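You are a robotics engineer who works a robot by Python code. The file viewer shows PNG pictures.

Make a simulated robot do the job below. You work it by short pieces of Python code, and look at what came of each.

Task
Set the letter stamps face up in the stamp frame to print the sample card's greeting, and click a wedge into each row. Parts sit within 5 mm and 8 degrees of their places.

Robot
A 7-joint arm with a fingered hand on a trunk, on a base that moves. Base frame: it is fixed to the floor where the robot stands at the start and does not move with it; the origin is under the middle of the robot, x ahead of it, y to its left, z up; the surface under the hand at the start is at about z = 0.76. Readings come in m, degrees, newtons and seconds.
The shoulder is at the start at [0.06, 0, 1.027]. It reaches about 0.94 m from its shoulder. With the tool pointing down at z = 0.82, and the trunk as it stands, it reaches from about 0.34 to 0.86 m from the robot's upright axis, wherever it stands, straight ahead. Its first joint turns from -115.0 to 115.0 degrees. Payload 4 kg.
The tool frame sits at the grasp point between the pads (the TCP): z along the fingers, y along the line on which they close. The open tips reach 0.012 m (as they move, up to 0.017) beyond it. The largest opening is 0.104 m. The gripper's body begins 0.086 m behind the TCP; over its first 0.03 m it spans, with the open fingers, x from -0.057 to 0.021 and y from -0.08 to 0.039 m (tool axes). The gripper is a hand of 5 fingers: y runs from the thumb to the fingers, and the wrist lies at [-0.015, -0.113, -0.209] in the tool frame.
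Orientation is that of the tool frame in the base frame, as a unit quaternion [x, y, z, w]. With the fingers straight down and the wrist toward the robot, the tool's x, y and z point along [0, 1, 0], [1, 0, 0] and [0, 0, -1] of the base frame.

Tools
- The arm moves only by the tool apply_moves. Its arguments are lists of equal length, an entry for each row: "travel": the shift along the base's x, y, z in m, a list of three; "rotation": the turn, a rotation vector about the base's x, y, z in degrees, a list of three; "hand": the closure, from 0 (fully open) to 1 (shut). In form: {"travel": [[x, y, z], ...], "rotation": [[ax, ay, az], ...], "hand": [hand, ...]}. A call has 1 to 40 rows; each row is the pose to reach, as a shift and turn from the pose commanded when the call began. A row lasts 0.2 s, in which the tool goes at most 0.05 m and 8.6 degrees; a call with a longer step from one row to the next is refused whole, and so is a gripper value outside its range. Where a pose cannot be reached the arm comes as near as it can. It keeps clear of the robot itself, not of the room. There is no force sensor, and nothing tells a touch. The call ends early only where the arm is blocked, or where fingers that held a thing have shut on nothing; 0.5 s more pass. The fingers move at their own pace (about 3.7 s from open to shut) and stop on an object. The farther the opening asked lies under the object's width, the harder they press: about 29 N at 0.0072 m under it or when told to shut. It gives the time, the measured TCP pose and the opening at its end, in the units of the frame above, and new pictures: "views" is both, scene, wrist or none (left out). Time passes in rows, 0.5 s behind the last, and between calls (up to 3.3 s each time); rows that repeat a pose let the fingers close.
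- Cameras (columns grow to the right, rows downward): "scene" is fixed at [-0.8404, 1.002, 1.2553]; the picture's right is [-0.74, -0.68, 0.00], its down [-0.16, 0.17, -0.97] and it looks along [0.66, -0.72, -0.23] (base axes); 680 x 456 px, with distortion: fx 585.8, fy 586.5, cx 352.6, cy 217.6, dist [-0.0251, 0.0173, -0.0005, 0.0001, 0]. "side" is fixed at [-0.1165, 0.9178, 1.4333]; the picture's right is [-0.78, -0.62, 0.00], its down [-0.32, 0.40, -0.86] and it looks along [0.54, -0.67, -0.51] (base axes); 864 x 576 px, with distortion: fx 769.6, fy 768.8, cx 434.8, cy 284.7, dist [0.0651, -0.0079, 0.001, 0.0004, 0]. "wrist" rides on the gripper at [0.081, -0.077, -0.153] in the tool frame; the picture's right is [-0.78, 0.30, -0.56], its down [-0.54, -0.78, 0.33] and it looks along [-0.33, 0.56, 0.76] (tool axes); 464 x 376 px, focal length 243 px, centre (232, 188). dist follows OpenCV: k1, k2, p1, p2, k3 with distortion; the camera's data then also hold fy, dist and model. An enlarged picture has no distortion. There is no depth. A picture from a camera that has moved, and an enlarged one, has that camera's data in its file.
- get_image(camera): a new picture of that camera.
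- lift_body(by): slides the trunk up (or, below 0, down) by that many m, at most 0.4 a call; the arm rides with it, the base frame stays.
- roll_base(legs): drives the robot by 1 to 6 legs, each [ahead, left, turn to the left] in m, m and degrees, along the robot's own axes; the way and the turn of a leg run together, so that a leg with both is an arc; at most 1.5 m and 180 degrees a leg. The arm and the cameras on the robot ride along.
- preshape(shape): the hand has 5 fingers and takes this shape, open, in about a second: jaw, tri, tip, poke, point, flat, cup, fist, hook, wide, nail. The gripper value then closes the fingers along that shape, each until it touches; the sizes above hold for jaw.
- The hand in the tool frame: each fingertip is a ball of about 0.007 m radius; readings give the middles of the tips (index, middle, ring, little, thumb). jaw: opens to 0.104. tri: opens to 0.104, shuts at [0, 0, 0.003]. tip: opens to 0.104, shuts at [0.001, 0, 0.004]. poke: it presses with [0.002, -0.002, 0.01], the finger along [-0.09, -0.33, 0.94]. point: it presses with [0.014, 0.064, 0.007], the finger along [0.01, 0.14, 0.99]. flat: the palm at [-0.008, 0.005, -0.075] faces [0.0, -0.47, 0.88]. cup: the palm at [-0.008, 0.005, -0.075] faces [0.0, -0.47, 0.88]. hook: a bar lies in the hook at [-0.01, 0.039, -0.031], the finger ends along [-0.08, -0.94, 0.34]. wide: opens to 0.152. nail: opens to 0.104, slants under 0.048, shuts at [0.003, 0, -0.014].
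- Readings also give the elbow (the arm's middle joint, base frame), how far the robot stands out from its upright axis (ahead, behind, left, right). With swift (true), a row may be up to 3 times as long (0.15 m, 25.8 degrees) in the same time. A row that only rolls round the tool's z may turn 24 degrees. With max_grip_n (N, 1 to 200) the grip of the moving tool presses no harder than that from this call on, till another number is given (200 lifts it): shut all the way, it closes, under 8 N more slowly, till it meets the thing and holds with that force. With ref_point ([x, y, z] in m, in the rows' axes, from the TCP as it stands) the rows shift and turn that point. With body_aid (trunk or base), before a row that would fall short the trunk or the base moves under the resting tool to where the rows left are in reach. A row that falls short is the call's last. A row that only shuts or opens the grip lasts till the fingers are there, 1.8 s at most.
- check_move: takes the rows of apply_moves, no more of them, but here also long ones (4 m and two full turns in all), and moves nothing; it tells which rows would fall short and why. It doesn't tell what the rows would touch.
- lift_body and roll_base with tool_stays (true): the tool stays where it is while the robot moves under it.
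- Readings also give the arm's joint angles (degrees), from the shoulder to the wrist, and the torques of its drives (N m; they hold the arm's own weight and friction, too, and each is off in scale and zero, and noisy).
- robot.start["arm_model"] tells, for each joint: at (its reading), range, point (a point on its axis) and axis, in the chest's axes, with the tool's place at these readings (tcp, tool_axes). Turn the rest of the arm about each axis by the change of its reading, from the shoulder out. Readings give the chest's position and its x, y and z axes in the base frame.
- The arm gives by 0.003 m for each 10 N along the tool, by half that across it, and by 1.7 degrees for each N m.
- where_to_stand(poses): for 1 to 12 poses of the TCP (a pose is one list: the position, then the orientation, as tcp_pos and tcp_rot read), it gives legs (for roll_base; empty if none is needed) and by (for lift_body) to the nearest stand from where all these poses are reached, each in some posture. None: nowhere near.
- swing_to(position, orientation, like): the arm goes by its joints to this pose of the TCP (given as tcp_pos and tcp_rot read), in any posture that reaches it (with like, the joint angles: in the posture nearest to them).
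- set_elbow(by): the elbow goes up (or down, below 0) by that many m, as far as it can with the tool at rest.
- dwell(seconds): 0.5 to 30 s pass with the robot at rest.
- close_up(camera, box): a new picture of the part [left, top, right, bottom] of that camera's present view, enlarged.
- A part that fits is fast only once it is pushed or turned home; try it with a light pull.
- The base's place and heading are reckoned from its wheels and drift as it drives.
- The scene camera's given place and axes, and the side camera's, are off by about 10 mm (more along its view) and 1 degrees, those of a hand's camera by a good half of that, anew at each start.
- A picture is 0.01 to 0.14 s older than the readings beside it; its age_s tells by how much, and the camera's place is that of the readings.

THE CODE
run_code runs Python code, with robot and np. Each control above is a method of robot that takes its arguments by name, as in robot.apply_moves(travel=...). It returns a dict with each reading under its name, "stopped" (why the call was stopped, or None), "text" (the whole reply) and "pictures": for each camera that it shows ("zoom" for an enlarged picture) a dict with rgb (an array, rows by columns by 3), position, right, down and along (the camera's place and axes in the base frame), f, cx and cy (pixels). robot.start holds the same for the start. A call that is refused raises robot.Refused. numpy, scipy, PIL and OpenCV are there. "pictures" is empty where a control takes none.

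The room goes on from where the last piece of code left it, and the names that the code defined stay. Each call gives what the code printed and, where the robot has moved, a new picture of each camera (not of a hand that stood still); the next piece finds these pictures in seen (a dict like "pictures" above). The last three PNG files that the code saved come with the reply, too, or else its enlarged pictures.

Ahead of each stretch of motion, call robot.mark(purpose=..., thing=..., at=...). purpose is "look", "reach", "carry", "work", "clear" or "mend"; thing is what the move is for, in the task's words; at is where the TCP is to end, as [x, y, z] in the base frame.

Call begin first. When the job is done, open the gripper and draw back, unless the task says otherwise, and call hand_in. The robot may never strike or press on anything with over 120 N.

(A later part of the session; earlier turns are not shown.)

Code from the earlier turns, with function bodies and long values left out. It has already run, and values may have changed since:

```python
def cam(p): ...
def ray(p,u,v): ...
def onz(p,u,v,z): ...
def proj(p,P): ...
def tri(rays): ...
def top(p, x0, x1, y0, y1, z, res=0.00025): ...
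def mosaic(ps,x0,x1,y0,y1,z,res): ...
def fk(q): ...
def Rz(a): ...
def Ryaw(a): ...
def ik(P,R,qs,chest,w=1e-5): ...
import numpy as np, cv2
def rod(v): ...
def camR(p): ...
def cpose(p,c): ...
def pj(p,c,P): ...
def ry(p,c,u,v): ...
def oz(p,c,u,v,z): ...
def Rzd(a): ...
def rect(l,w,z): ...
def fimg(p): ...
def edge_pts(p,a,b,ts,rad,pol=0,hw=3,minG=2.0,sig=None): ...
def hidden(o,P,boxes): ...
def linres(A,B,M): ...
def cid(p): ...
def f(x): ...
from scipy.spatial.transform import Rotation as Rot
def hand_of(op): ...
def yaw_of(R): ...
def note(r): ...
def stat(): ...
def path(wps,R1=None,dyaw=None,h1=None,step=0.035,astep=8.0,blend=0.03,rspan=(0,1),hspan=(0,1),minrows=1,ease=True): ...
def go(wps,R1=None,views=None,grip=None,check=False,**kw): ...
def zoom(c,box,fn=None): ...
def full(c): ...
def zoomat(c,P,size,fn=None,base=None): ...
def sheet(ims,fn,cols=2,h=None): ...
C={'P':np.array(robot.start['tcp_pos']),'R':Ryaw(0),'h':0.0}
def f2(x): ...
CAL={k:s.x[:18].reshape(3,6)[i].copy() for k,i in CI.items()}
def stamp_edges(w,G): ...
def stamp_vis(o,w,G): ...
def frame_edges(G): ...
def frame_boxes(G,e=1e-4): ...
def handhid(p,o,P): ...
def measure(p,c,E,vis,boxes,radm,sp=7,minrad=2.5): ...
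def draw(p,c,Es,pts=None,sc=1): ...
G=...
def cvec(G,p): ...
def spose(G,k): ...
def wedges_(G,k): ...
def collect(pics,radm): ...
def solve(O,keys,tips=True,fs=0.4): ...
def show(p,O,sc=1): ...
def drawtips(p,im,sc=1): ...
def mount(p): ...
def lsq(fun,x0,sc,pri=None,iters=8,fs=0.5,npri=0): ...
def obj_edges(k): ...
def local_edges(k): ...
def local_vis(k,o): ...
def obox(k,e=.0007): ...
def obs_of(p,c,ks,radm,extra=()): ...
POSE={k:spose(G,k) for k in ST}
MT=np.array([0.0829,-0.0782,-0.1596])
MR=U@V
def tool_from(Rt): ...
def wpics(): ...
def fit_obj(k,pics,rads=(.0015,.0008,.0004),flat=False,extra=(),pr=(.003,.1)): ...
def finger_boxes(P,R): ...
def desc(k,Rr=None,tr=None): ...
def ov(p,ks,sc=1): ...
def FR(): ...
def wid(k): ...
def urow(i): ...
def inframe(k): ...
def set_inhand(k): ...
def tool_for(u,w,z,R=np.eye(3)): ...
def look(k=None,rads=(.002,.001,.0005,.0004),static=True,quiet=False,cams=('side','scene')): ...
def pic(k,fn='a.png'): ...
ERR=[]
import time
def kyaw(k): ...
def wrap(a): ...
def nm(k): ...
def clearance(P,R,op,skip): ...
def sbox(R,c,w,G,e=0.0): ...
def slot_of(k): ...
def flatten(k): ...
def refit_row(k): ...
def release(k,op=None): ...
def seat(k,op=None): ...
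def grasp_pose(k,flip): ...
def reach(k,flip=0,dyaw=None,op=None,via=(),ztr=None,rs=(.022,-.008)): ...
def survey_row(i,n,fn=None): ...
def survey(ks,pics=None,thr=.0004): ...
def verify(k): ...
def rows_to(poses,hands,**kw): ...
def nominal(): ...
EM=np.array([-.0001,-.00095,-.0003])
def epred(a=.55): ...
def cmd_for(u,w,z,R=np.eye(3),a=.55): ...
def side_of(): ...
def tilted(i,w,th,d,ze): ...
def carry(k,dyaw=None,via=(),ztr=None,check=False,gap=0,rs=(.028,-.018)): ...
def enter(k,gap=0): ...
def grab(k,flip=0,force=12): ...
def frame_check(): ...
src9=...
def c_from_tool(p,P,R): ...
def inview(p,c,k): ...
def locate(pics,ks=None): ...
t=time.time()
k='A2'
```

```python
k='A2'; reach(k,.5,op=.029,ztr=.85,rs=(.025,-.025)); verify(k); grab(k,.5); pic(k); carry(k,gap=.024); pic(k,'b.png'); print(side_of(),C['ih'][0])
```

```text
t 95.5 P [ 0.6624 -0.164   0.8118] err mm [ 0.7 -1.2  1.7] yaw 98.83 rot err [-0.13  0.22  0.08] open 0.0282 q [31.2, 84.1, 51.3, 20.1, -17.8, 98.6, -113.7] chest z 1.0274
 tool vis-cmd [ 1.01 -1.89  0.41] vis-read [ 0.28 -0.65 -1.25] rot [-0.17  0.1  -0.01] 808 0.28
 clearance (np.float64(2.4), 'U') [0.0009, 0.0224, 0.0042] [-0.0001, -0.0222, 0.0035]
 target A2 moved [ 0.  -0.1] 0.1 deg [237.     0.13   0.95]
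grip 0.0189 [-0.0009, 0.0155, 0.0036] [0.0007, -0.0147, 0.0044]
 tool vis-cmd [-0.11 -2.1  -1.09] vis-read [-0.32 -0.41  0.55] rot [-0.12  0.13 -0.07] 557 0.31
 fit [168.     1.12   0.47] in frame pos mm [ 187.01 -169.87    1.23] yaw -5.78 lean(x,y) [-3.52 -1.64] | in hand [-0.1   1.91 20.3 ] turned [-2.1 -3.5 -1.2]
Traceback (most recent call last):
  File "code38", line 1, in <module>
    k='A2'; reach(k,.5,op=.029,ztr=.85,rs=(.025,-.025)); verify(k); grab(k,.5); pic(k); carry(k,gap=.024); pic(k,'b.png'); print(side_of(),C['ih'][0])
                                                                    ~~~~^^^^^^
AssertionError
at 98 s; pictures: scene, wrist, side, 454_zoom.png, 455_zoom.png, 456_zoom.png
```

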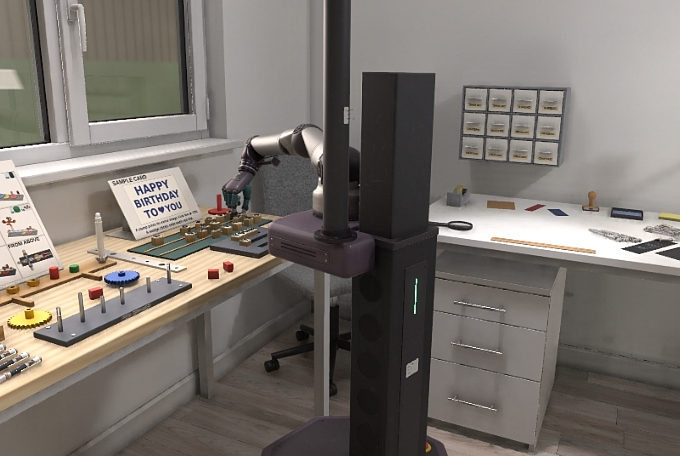

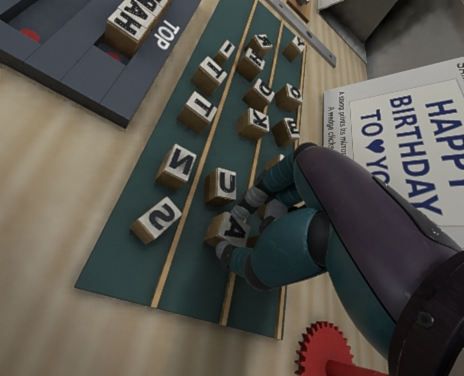

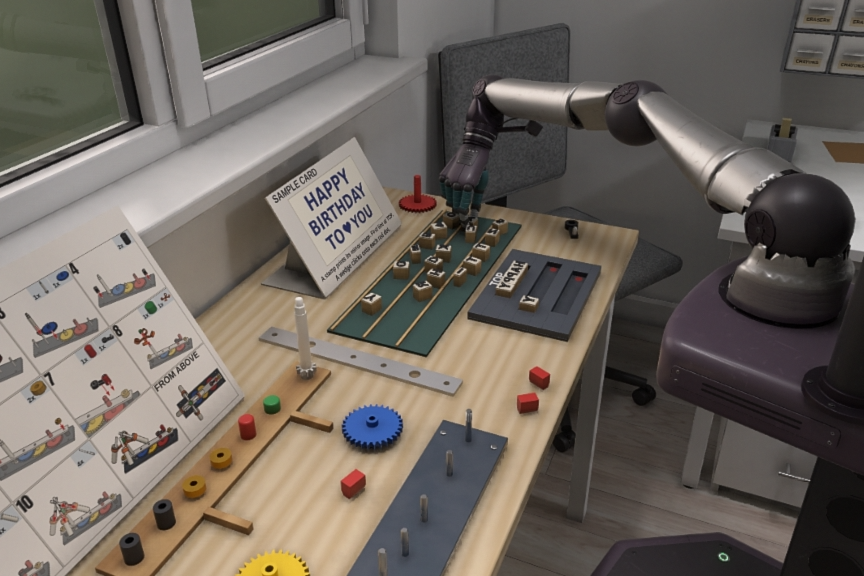

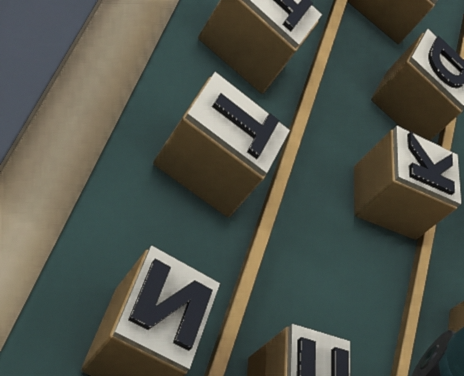

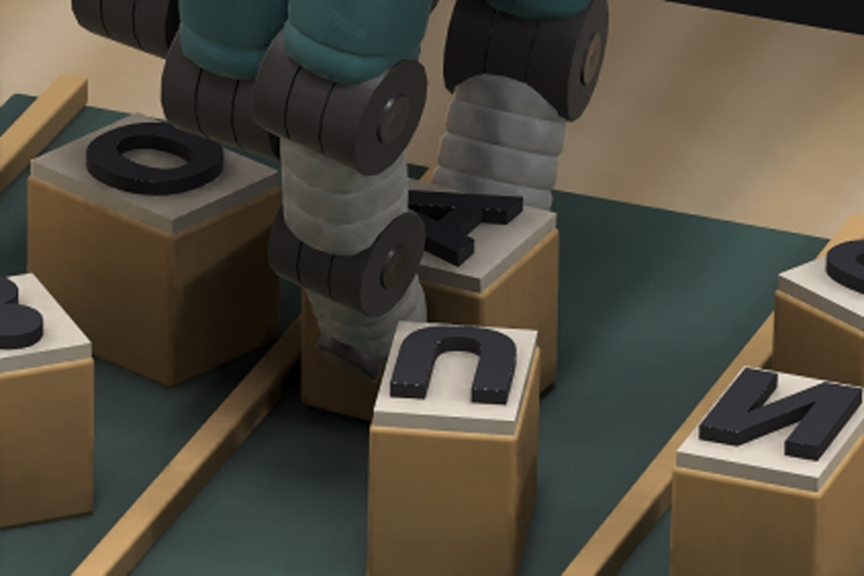

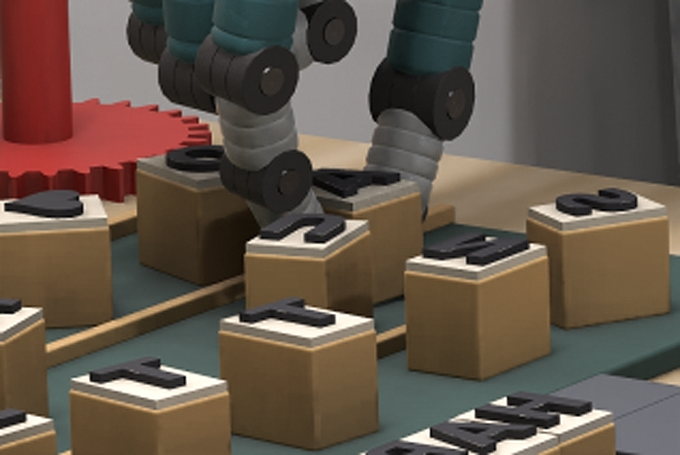

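```python
src10='''
def fit_multi(k,pics,starts,extra=(),**kw):
    res=[]
    for n,(R,t,rads) in enumerate(starts):
        POSE[k]=(R,t); q=fit_obj(k,pics,rads=rads,extra=extra,**kw); res.append((q[0]*q[2]/(1+q[1]),q,POSE[k]))
        if q[1]<.2 and q[2]>.85 and q[0]>80 and n>=1: break
    _,q,POSE[k]=max(res,key=lambda a:a[0]); return q
def look(k=None,quiet=False,cams=('side','scene')):
    W=wpics(); Rt,m,e=locate(W); C['Pv'],C['Rv']=tool_from(Rt); C['W']=W; C['H']=[]
    ERR.append((C['P'].copy(),C['Pv'].copy(),C['Pm'].copy(),C['R'].copy(),C['Rv'].copy(),C['r']['joint angles']))
    if not quiet: print(' tool vis-cmd',np.round((C['Pv']-C['P'])*1e3,2),'vis-read',np.round((C['Pv']-C['Pm'])*1e3,2),'rot',np.round(Rot.from_matrix(C['Rv']@C['R'].T).as_rotvec(degrees=True),2),m,round(e,2))
    if k:
        Rh,th=C['ih']; Ro,to=POSE[k]; R,t=C['Rv']@Rh,C['Pv']+C['Rv']@th; a=(.002,.001,.0005,.0004); b=(.001,.0005,.0004)
        C['H']=[zoomat(c,t+[0,0,.015],.11 if c=='side' else .13) for c in cams]
        st=[(R,t,b)]+([(Ro,to,b)] if np.linalg.norm(t-to)<.003 else [])+[(R,t,a)]+[(R,t+np.array(d)*1e-3,b) for d in ([0,0,-1],[0,0,1],[1,0,0],[-1,0,0],[0,1,0],[0,-1,0])]
        q=fit_multi(k,[W[0]]+C['H'],st,extra=finger_boxes(C['Pv'],C['Rv'])); set_inhand(k); C['q']=q
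        if not quiet: print(' fit',np.round(q,2),'in frame',desc(k,*FR()),'| in hand',np.round(C['ih'][1]*1e3,2),'turned',np.round(Rot.from_matrix(C['ih'][0]@Rh.T).as_rotvec(degrees=True),1))
'''
open('look2.py','w').write(src10); exec(src10)
POSE[k]=(Rzd(8.9),np.array([.661,-.1632,G['zt']+G['tm']])); look(k); pic(k)
```

```text
tool vis-cmd [-0.11 -2.1  -1.09] vis-read [-0.32 -0.41  0.55] rot [-0.12  0.14 -0.07] 558 0.31
 fit [180.     0.22   0.86] in frame pos mm [ 186.49 -170.41    1.68] yaw -6.97 lean(x,y) [0.35 0.86] | in hand [ 0.36  1.31 19.86] turned [2.9 3.5 1.3]
at 98 s; pictures: a.png
```

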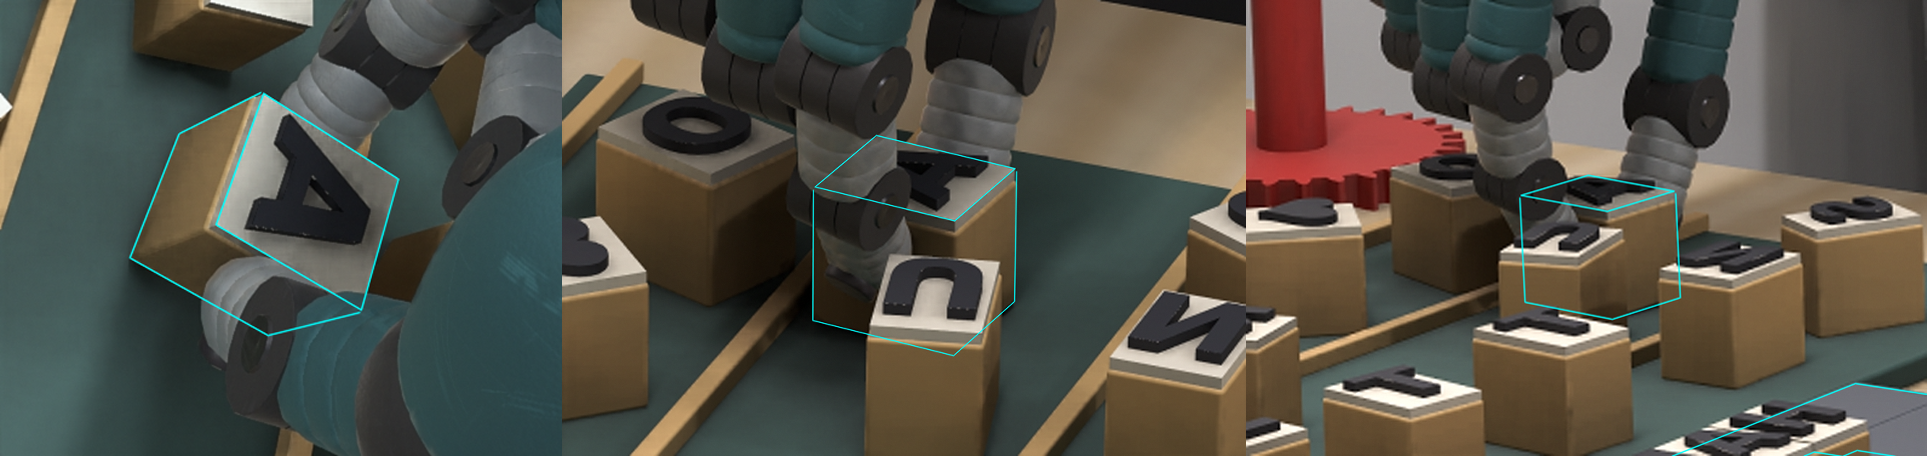

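```python
nominal(); carry(k,gap=.024); pic(k,'b.png'); print(side_of())
```

```text
t 101.1 P [ 0.4292 -0.0359  0.8017] err mm [ 0.8 -2.5  0.7] yaw 106.01 rot err [0.05 0.07 0.3 ] open 0.0189 q [54.8, 59.3, 54.3, 98.3, -15.6, 64.2, -102.7] chest z 1.0272
 tool vis-cmd [ 1.25 -2.19 -1.02] vis-read [ 0.42  0.26 -1.75] rot [ 0.02 -0.01  0.11] 693 0.26
 fit [217.     0.29   0.77] in frame pos mm [-4.38 15.09 14.19] yaw -0.33 lean(x,y) [6.75 1.09] | in hand [ 0.55  1.05 19.56] turned [ 1.1 -0.2  0.4]
 aim u -4.07 w 44.84 (touch 44.16)
1
at 101 s; pictures: scene, wrist, side, b.png
```

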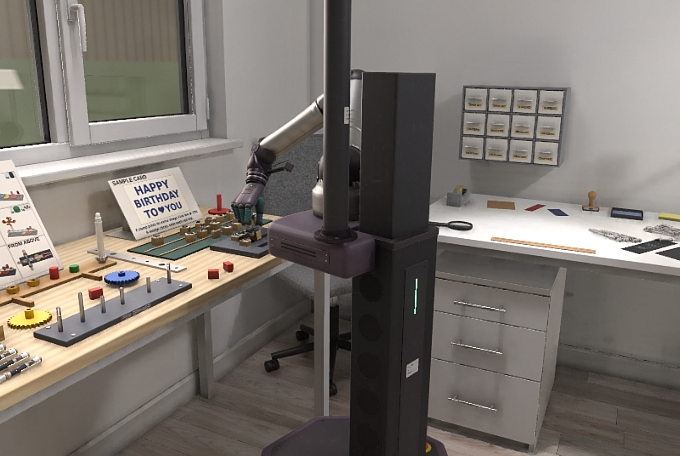

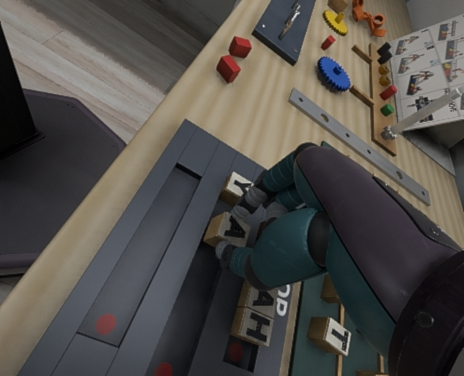

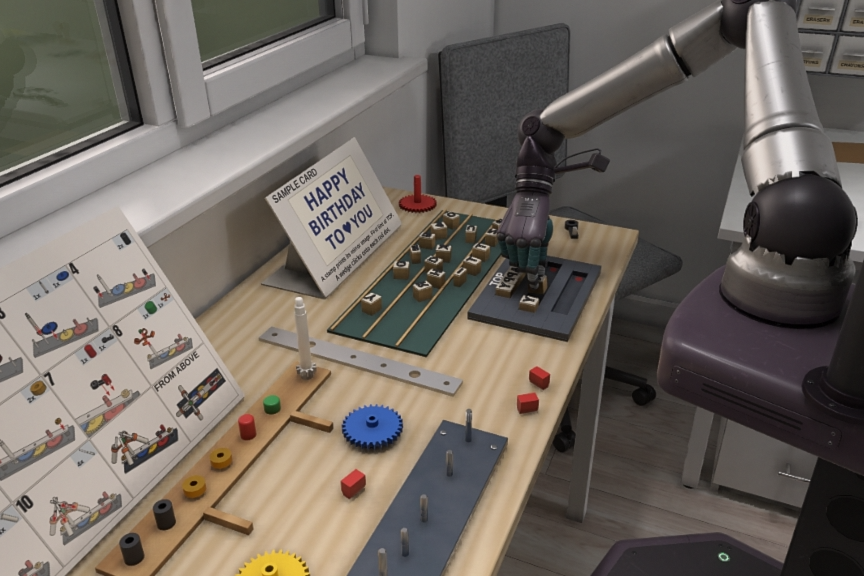

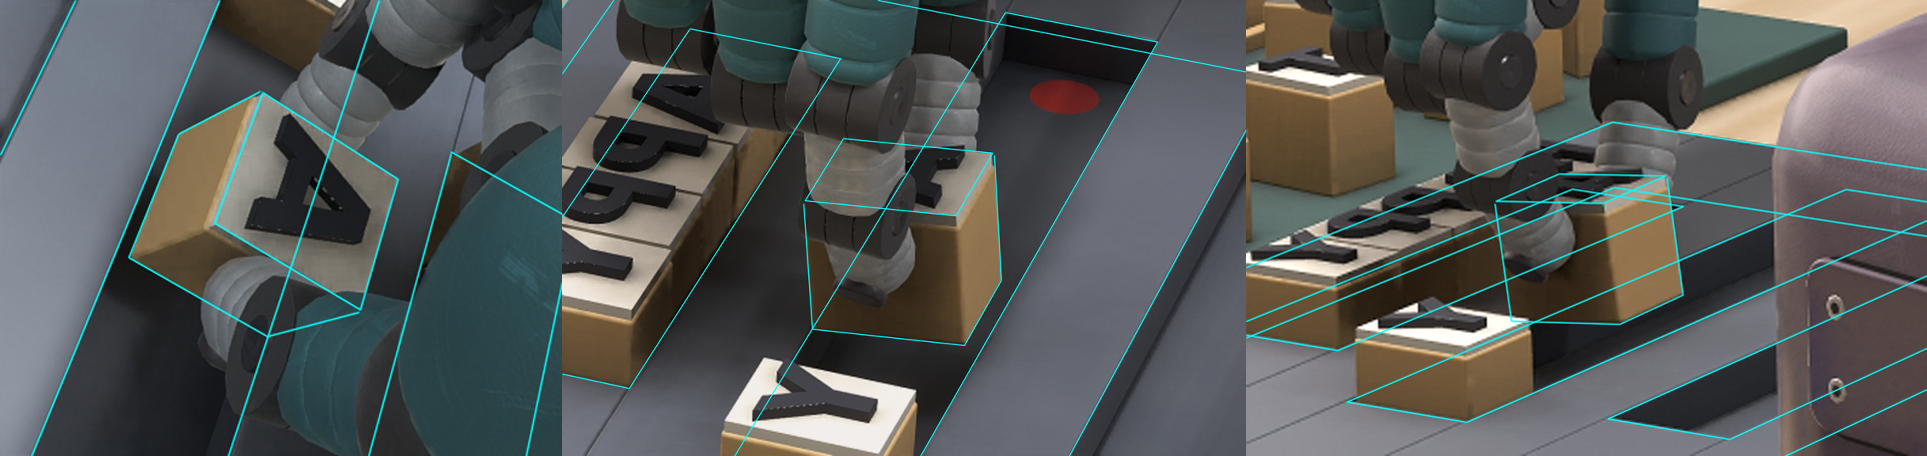

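```python
WW=[zoom('wrist',[195,25,275,90])]; WW[0]['c']=C['W'][0]['c']
enter(k,gap=.023); i,w,w2=slot_of(k)
rows_to([cmd_for(urow(i),w2-.0245,.0006)],[1]); look(k); assert inframe(k)[1][2]<.002
release(k,.029); pic(k)
```

```text
tool vis-cmd [ 0.75 -1.61  0.25] vis-read [ 0.46 -1.07 -0.3 ] rot [-0.24 -0.16 -0.13] 790 0.36
 fit [156.     0.58   0.68] in frame pos mm [-3.23 18.86  5.75] yaw 0.16 lean(x,y) [-2.32  0.18] | in hand [-0.15  1.35 19.76] turned [-0.1 -2.2 -0.4]
 tool vis-cmd [ 0.08 -1.72  0.44] vis-read [-0.16 -0.98 -0.23] rot [-0.19 -0.3   0.11] 713 0.29
 fit [116.    0.2   0.8] in frame pos mm [-4.84 19.38  0.72] yaw 0.18 lean(x,y) [ 2.3  -0.02] | in hand [ 0.29  1.43 20.08] turned [-0.2  2.5  0. ]
 tool vis-cmd [-0.14 -1.74  0.34] vis-read [-0.19 -1.   -0.33] rot [-0.24 -0.21  0.11] 712 0.3
 fit [162.     0.2    0.95] in frame pos mm [-4.32 19.4   0.03] yaw 0.23 lean(x,y) [0.19 0.12] | in hand [-0.51  1.41 20.65] turned [ 0.1 -2.2 -0.1]
Y2 u-4.5 w65.7(66.3) -0.5° n178 | A2 u-4.2 w19.4(44.8) 0.3° n185
at 105 s; pictures: scene, wrist, side, a.png
```

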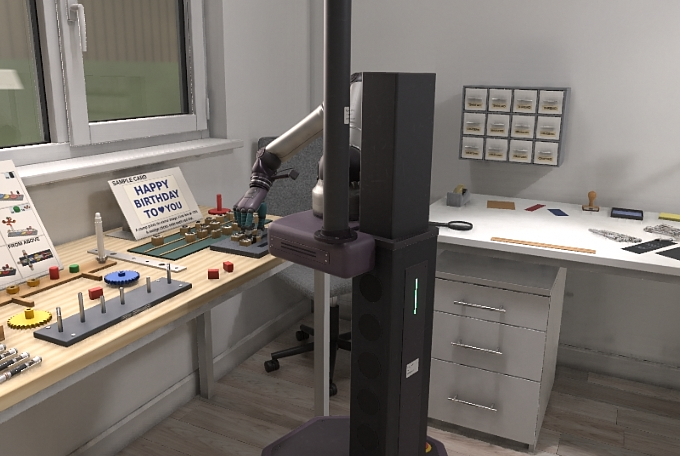

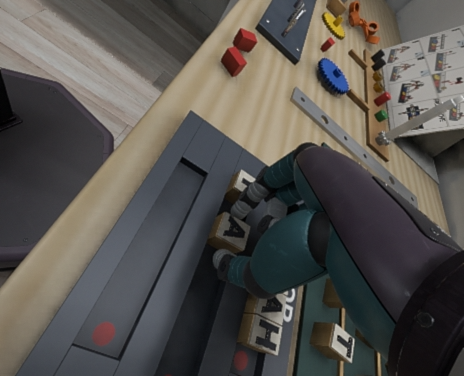

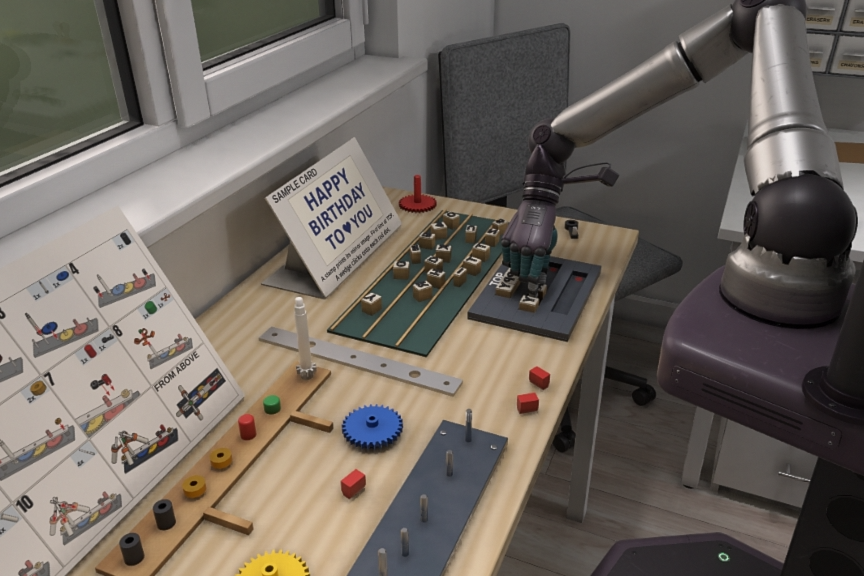

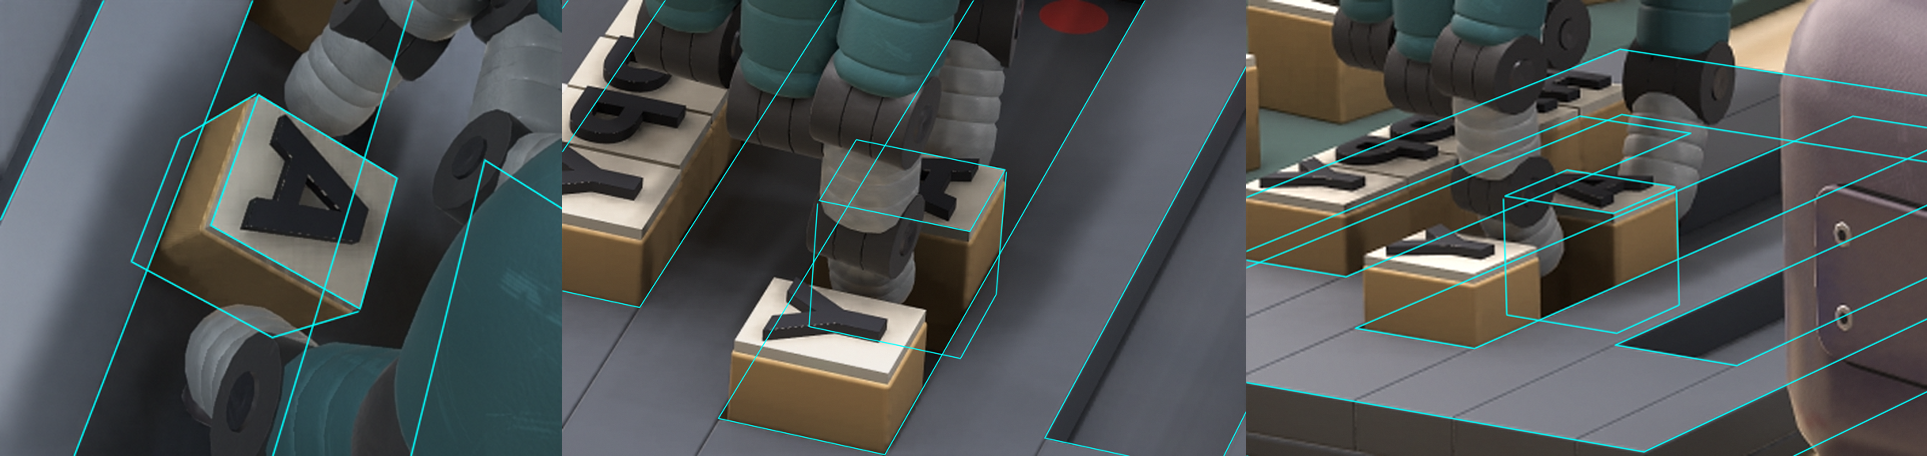

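```python
k='D'; reach(k,1,op=.035,ztr=.85,rs=(.025,-.025)); survey_row(1,2); verify(k); grab(k,1); pic(k); carry(k,dyaw=wrap(G['Fy']-kyaw(k)+180)-180,ztr=.845); pic(k,'b.png')
```

```text
t 108.7 P [0.6111 0.0055 0.8096] err mm [-2.8 -0.2 -0.5] yaw 5.68 rot err [0.16 0.01 0.11] open 0.0357 q [9.9, 40.3, 9.2, 102.1, 14.8, 1.4, -25.1] chest z 1.0276
 tool vis-cmd [-1.19 -0.28 -0.37] vis-read [ 1.63 -0.12  0.17] rot [0.09 0.01 0.  ] 814 0.18
 clearance (np.float64(7.5), 'E') [0.0003, 0.0235, 0.0044] [0.0005, -0.0252, 0.003]
Y2 u-4.5 w65.7(66.3) -0.6° n139 | A2 u-4.2 w19.4(44.8) 0.0° n126
 target D moved [-0. -0.] 0.1 deg [246.     0.1    0.98]
grip 0.0231 [0.0002, 0.0171, 0.0034] [0.0001, -0.018, 0.0025]
 tool vis-cmd [-0.06 -0.28 -0.19] vis-read [ 0.75 -0.24 -1.12] rot [0.1  0.01 0.01] 656 0.18
 fit [176.     0.14   0.9 ] in frame pos mm [188.43   4.05   1.51] yaw 170.08 lean(x,y) [-0.53  0.3 ] | in hand [ 0.11  0.58 21.35] turned [-0.6 -0.3 -0.2]
t 117.5 P [ 0.4309 -0.0537  0.801 ] err mm [-0.2 -0.4 -1.5] yaw -164.19 rot err [-0.17  0.1   0.08] open 0.0231 q [-45.8, 74.3, -75.7, 100.1, 49.1, 87.1, 118.7] chest z 1.0278
 tool vis-cmd [ 1.22 -1.81 -1.2 ] vis-read [ 1.42 -1.39  0.34] rot [-0.25  0.03 -0.02] 721 0.27
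 fit [133.     0.37   0.79] in frame pos mm [-2.06 -5.68 13.81] yaw -0.06 lean(x,y) [-6.18 -0.29] | in hand [ 0.17  0.48 21.22] turned [-0.7 -0.5  0.1]
 aim u -4.07 w 23.96 (touch -1.45)
at 118 s; pictures: scene, wrist, side, a.png, b.png
```

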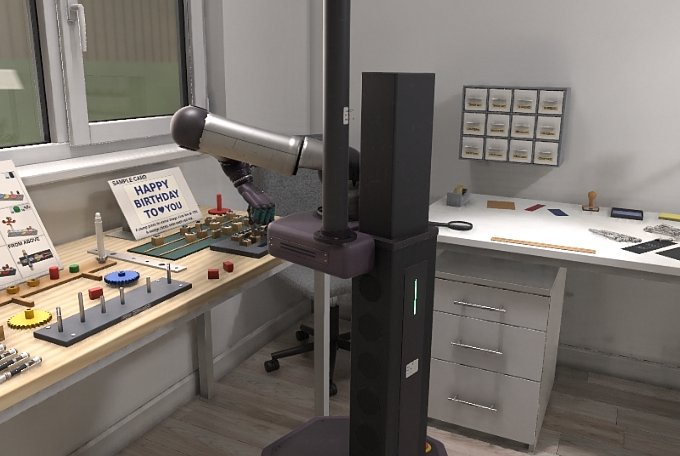

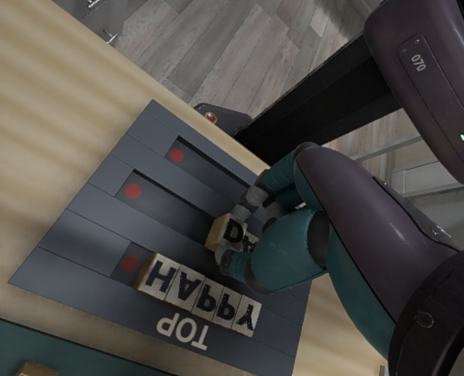

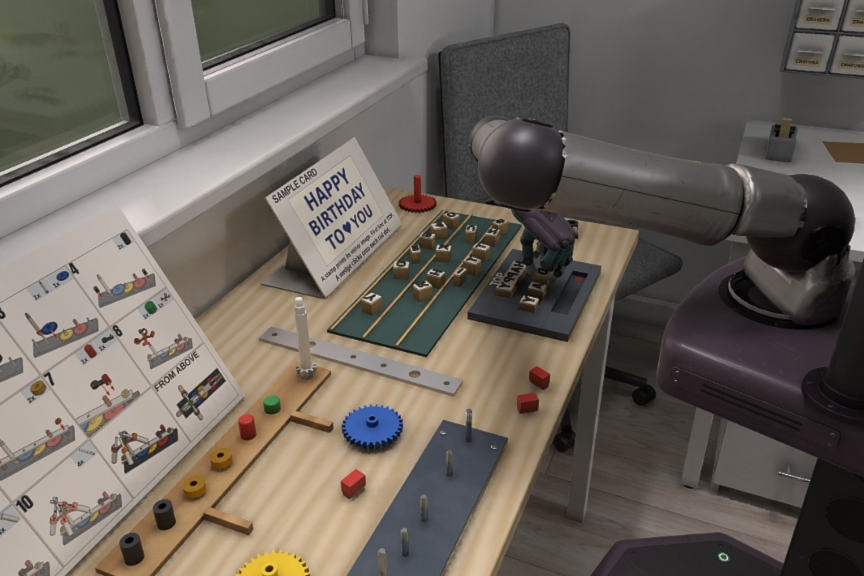

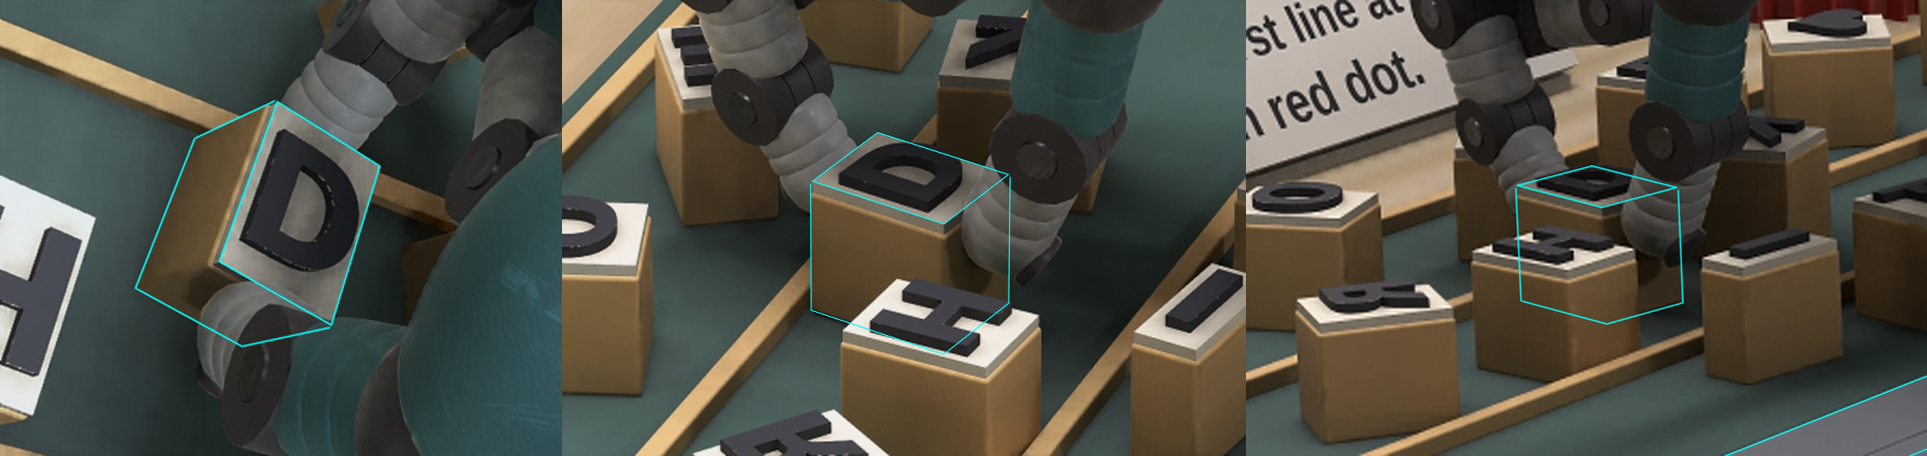

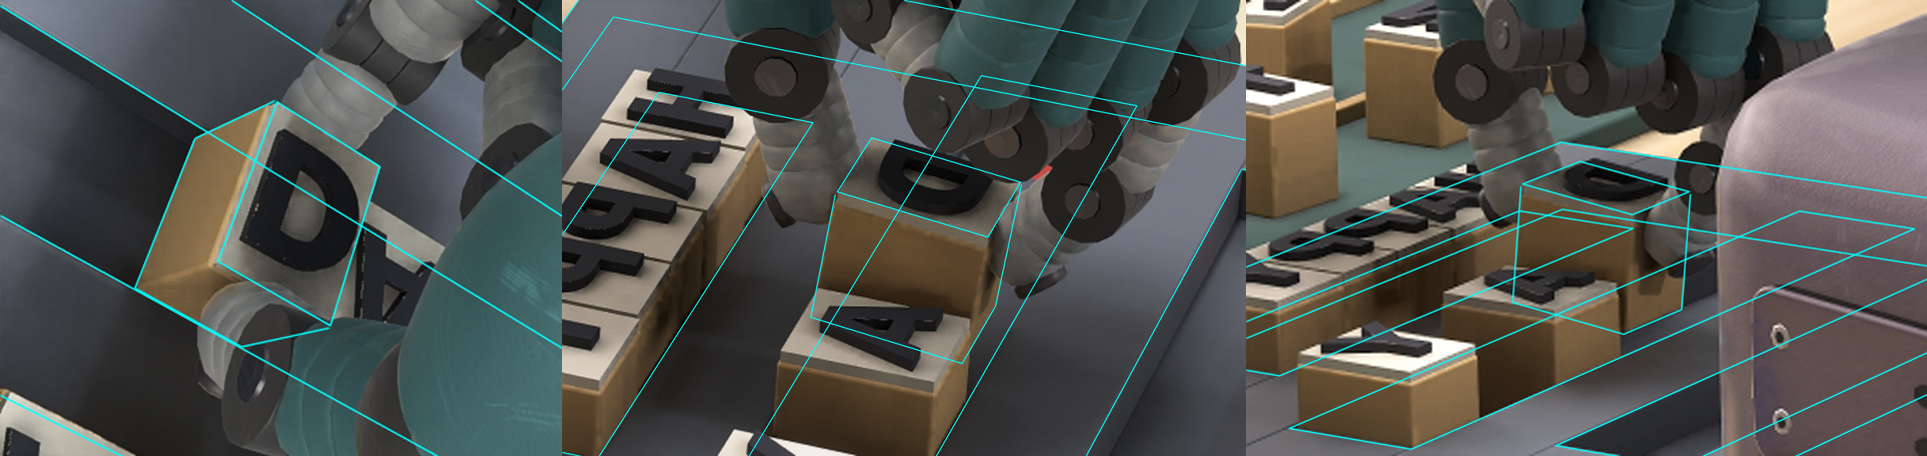

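```python
enter(k); i,w,w2=slot_of(k)
ws=[w2-.0005,w2+.003,w2+.009,w2+.015,w-.005,w-.0015,w-.0002]
rows_to([cmd_for(urow(i),a,z) for a,z in zip(ws,[.003,.0022,.0022,.0022,.0022,.0018,.0007])],[1]*7)
RF,tF=FR(); POSE['A2']=(RF,tF+RF@[urow(1),slot_of('A2')[1]-.0003,0])
look(k); pic(k)
R,t=inframe(k); assert t[2]<.003 and abs(t[1]-w)<.0018
release(k); pic(k,'b.png')
```

```text
tool vis-cmd [ 0.63 -0.53 -1.  ] vis-read [0.8  0.45 0.13] rot [-0.12  0.04  0.02] 754 0.25
 fit [97.    0.15  0.88] in frame pos mm [-3.78 -3.1   4.88] yaw 0.48 lean(x,y) [-0.28  0.08] | in hand [ 0.19  0.44 21.14] turned [ 0.3  0.1 -0.4]
 tool vis-cmd [ 1.11 -1.08 -1.02] vis-read [ 1.87 -2.14 -1.39] rot [-0.15 -0.17 -0.04] 769 0.28
 fit [115.     0.12   0.91] in frame pos mm [-3.5  23.15  0.32] yaw -0.16 lean(x,y) [-0.26  0.1 ] | in hand [ 0.17  0.6  21.18] turned [ 0.1 -0.   0.1]
 tool vis-cmd [ 1.01 -1.16 -0.98] vis-read [ 1.97 -2.21 -1.35] rot [-0.14 -0.14 -0.03] 782 0.26
 fit [170.     0.24   0.95] in frame pos mm [-4.07 23.25  0.04] yaw -0.41 lean(x,y) [ 0.24 -0.15] | in hand [ 0.04  1.05 21.49] turned [-0.5 -0.2  0.3]
Y2 u-4.5 w65.8(66.3) 0.1° n138 | A2 u-4.2 w44.4(44.8) 0.2° n110 | D u-3.9 w23.2(24.0) -0.6° n174
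at 122 s; pictures: scene, wrist, side, a.png, b.png
```

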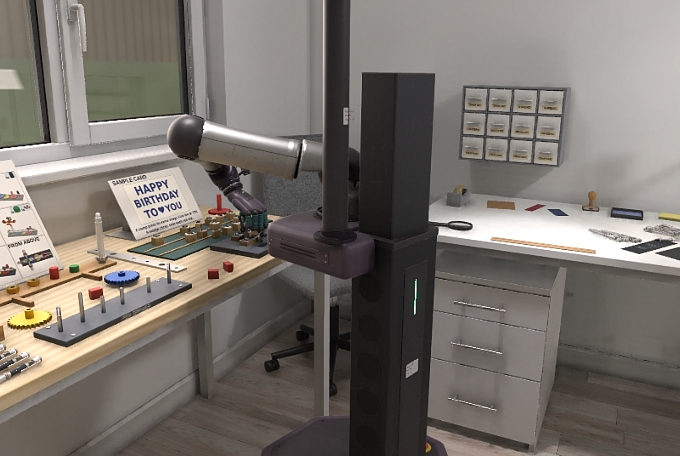

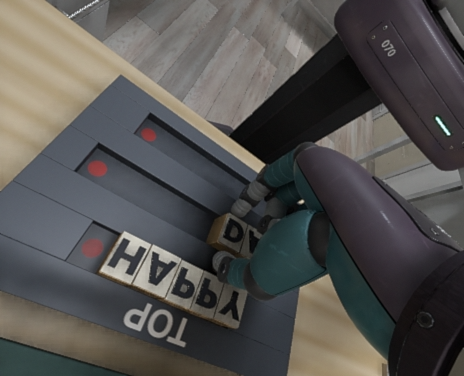

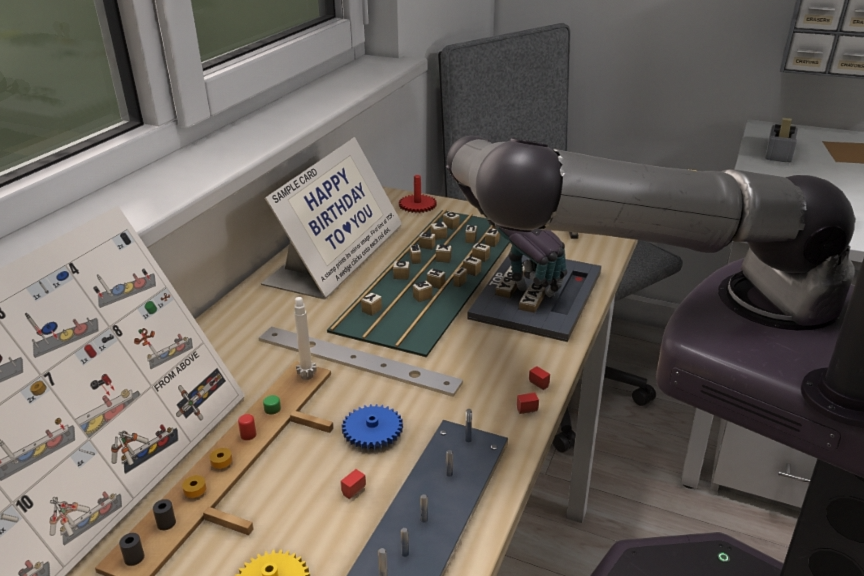

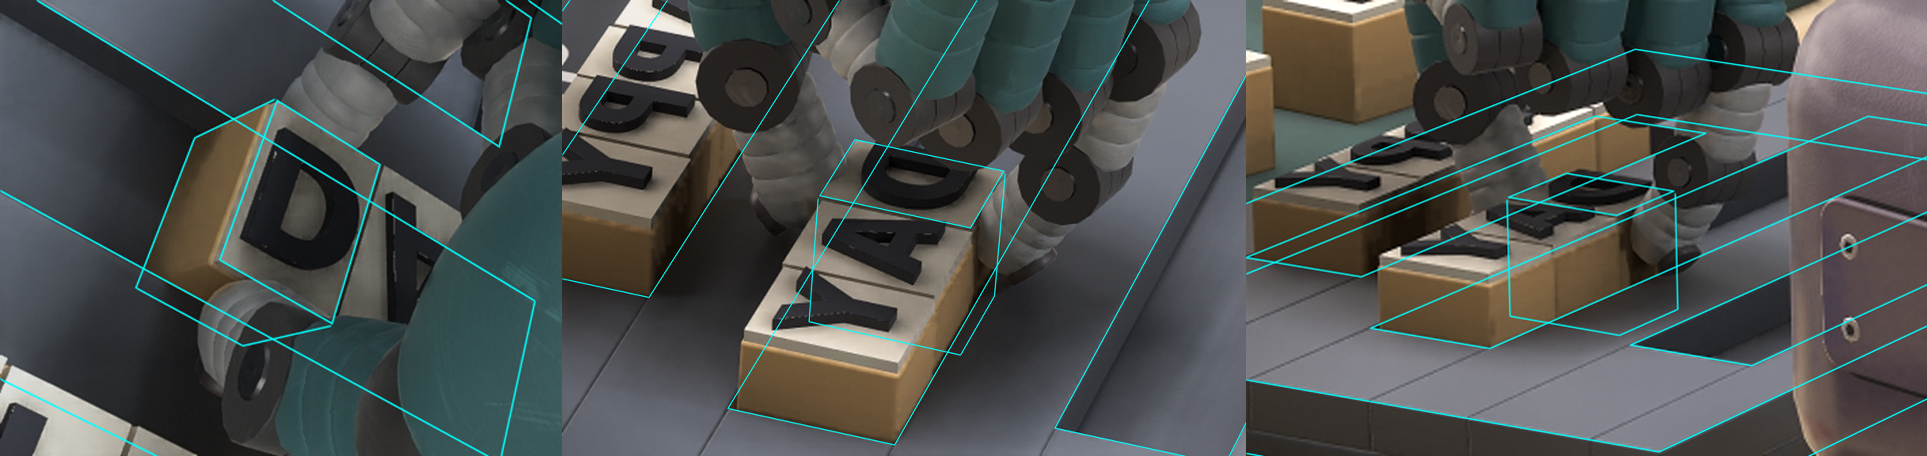

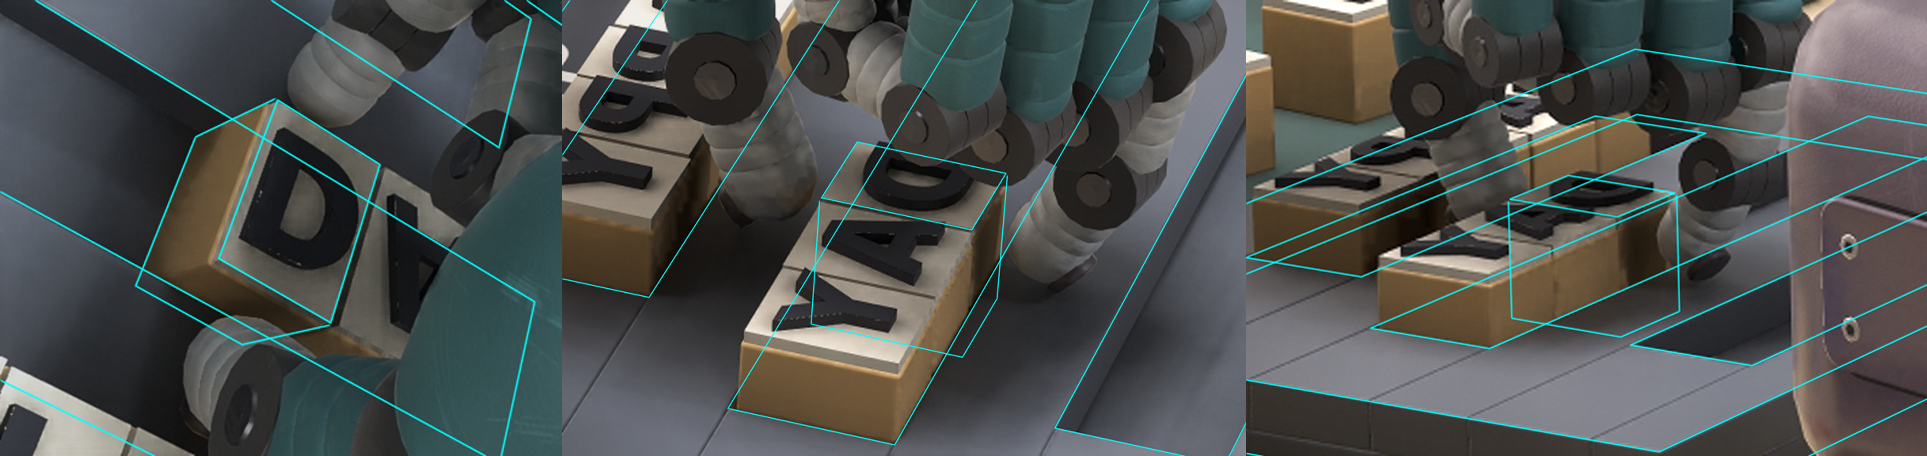

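```python
k='H2'; reach(k,0,dyaw=(kyaw(k)-yaw_of(C['R']))%360,ztr=.855,rs=(.028,-.03)); frame_check(); survey_row(1,3); verify(k); grab(k,0); carry(k); enter(k); seat(k); pic(k)
```

```text
t 128.1 P [0.5825 0.0376 0.8106] err mm [-0.4 -0.6  0.5] yaw 11.03 rot err [-0.02  0.16 -0.02] open 0.0344 q [11.1, 37.8, 13.8, 107.8, 4.3, -1.0, -18.2] chest z 1.0277
 tool vis-cmd [-0.68 -1.7   0.02] vis-read [-0.32 -1.1  -0.45] rot [-0.    0.17 -0.08] 685 0.24
 clearance (np.float64(2.6), 'I') [0.0, 0.0247, 0.0042] [-0.0002, -0.0232, 0.0029]
 frame shift [-0.07  0.11 -0.02] 438 0.16
Y2 u-4.5 w66.0(66.3) 0.1° n125 | A2 u-4.2 w44.5(44.8) 0.3° n77 | D u-4.0 w23.2(24.0) -0.5° n80
 target H2 moved [-0.  0.] 0.1 deg [253.     0.14   0.91]
grip 0.021 [0.001, 0.0173, 0.0043] [0.0001, -0.0185, 0.0029]
 tool vis-cmd [-1.06 -0.62  0.13] vis-read [ 0.2   0.25 -0.91] rot [ 0.    0.16 -0.25] 498 0.27
 fit [210.     0.19   0.81] in frame pos mm [165.61  44.73   1.16] yaw -3.41 lean(x,y) [ 0.76 -0.13] | in hand [ 0.19  0.03 21.82] turned [ 0.6  0.  -1.4]
t 132.8 P [ 0.4312 -0.0497  0.8026] err mm [-1.  -1.6 -0.4] yaw 15.54 rot err [-0.17 -0.15 -0.15] open 0.0216 q [48.1, 30.9, 35.2, 128.8, -3.8, 0.1, -32.6] chest z 1.0277
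 tool vis-cmd [-1.14 -2.04 -0.35] vis-read [-0.18 -0.42  0.04] rot [-0.18 -0.24 -0.19] 842 0.23
 fit [178.     0.26   0.86] in frame pos mm [-6.75  0.2  15.05] yaw 0.73 lean(x,y) [ 8.06 -0.17] | in hand [ 0.56 -0.19 21.35] turned [ 1.3  0.4 -0.9]
 aim u -4.07 w 4.35 (touch 3.67)
 tool vis-cmd [-0.69 -1.89 -0.59] vis-read [ 1.2   0.76 -1.2 ] rot [-0.09 -0.25 -0.04] 952 0.24
 fit [116.     0.11   0.98] in frame pos mm [-4.17  0.88  4.59] yaw -0.09 lean(x,y) [-0.15 -0.14] | in hand [ 0.6  -0.23 21.49] turned [-0.   0.2  0.1]
 tool vis-cmd [-0.74 -1.8  -0.66] vis-read [-0.32  0.07 -0.29] rot [ 0.34 -0.04  0.02] 940 0.4
 fit [89.    0.27  0.86] in frame pos mm [-4.18  4.26  0.07] yaw 0.23 lean(x,y) [-0.39 -0.71] | in hand [ 0.6   0.04 21.83] turned [-0.4  0.3 -0.2]
 tool vis-cmd [-0.63 -1.79 -0.32] vis-read [-0.31 -0.12 -0.46] rot [ 0.38 -0.02  0.06] 906 0.34
 fit [108.     0.19   0.87] in frame pos mm [-4.34  3.89 -0.1 ] yaw 0.40 lean(x,y) [ 0.15 -0.35] | in hand [ 0.23 -0.24 22.33] turned [ 0.5 -0.4 -0.1]
Y2 u-4.5 w66.6(66.3) -0.0° n228 | A2 u-4.2 w44.5(44.8) 0.1° n237 | D u-3.9 w23.6(24.0) 0.2° n212 | H2 u-4.3 w3.8(4.4) 0.4° n135
at 138 s; pictures: scene, wrist, side, a.png
```

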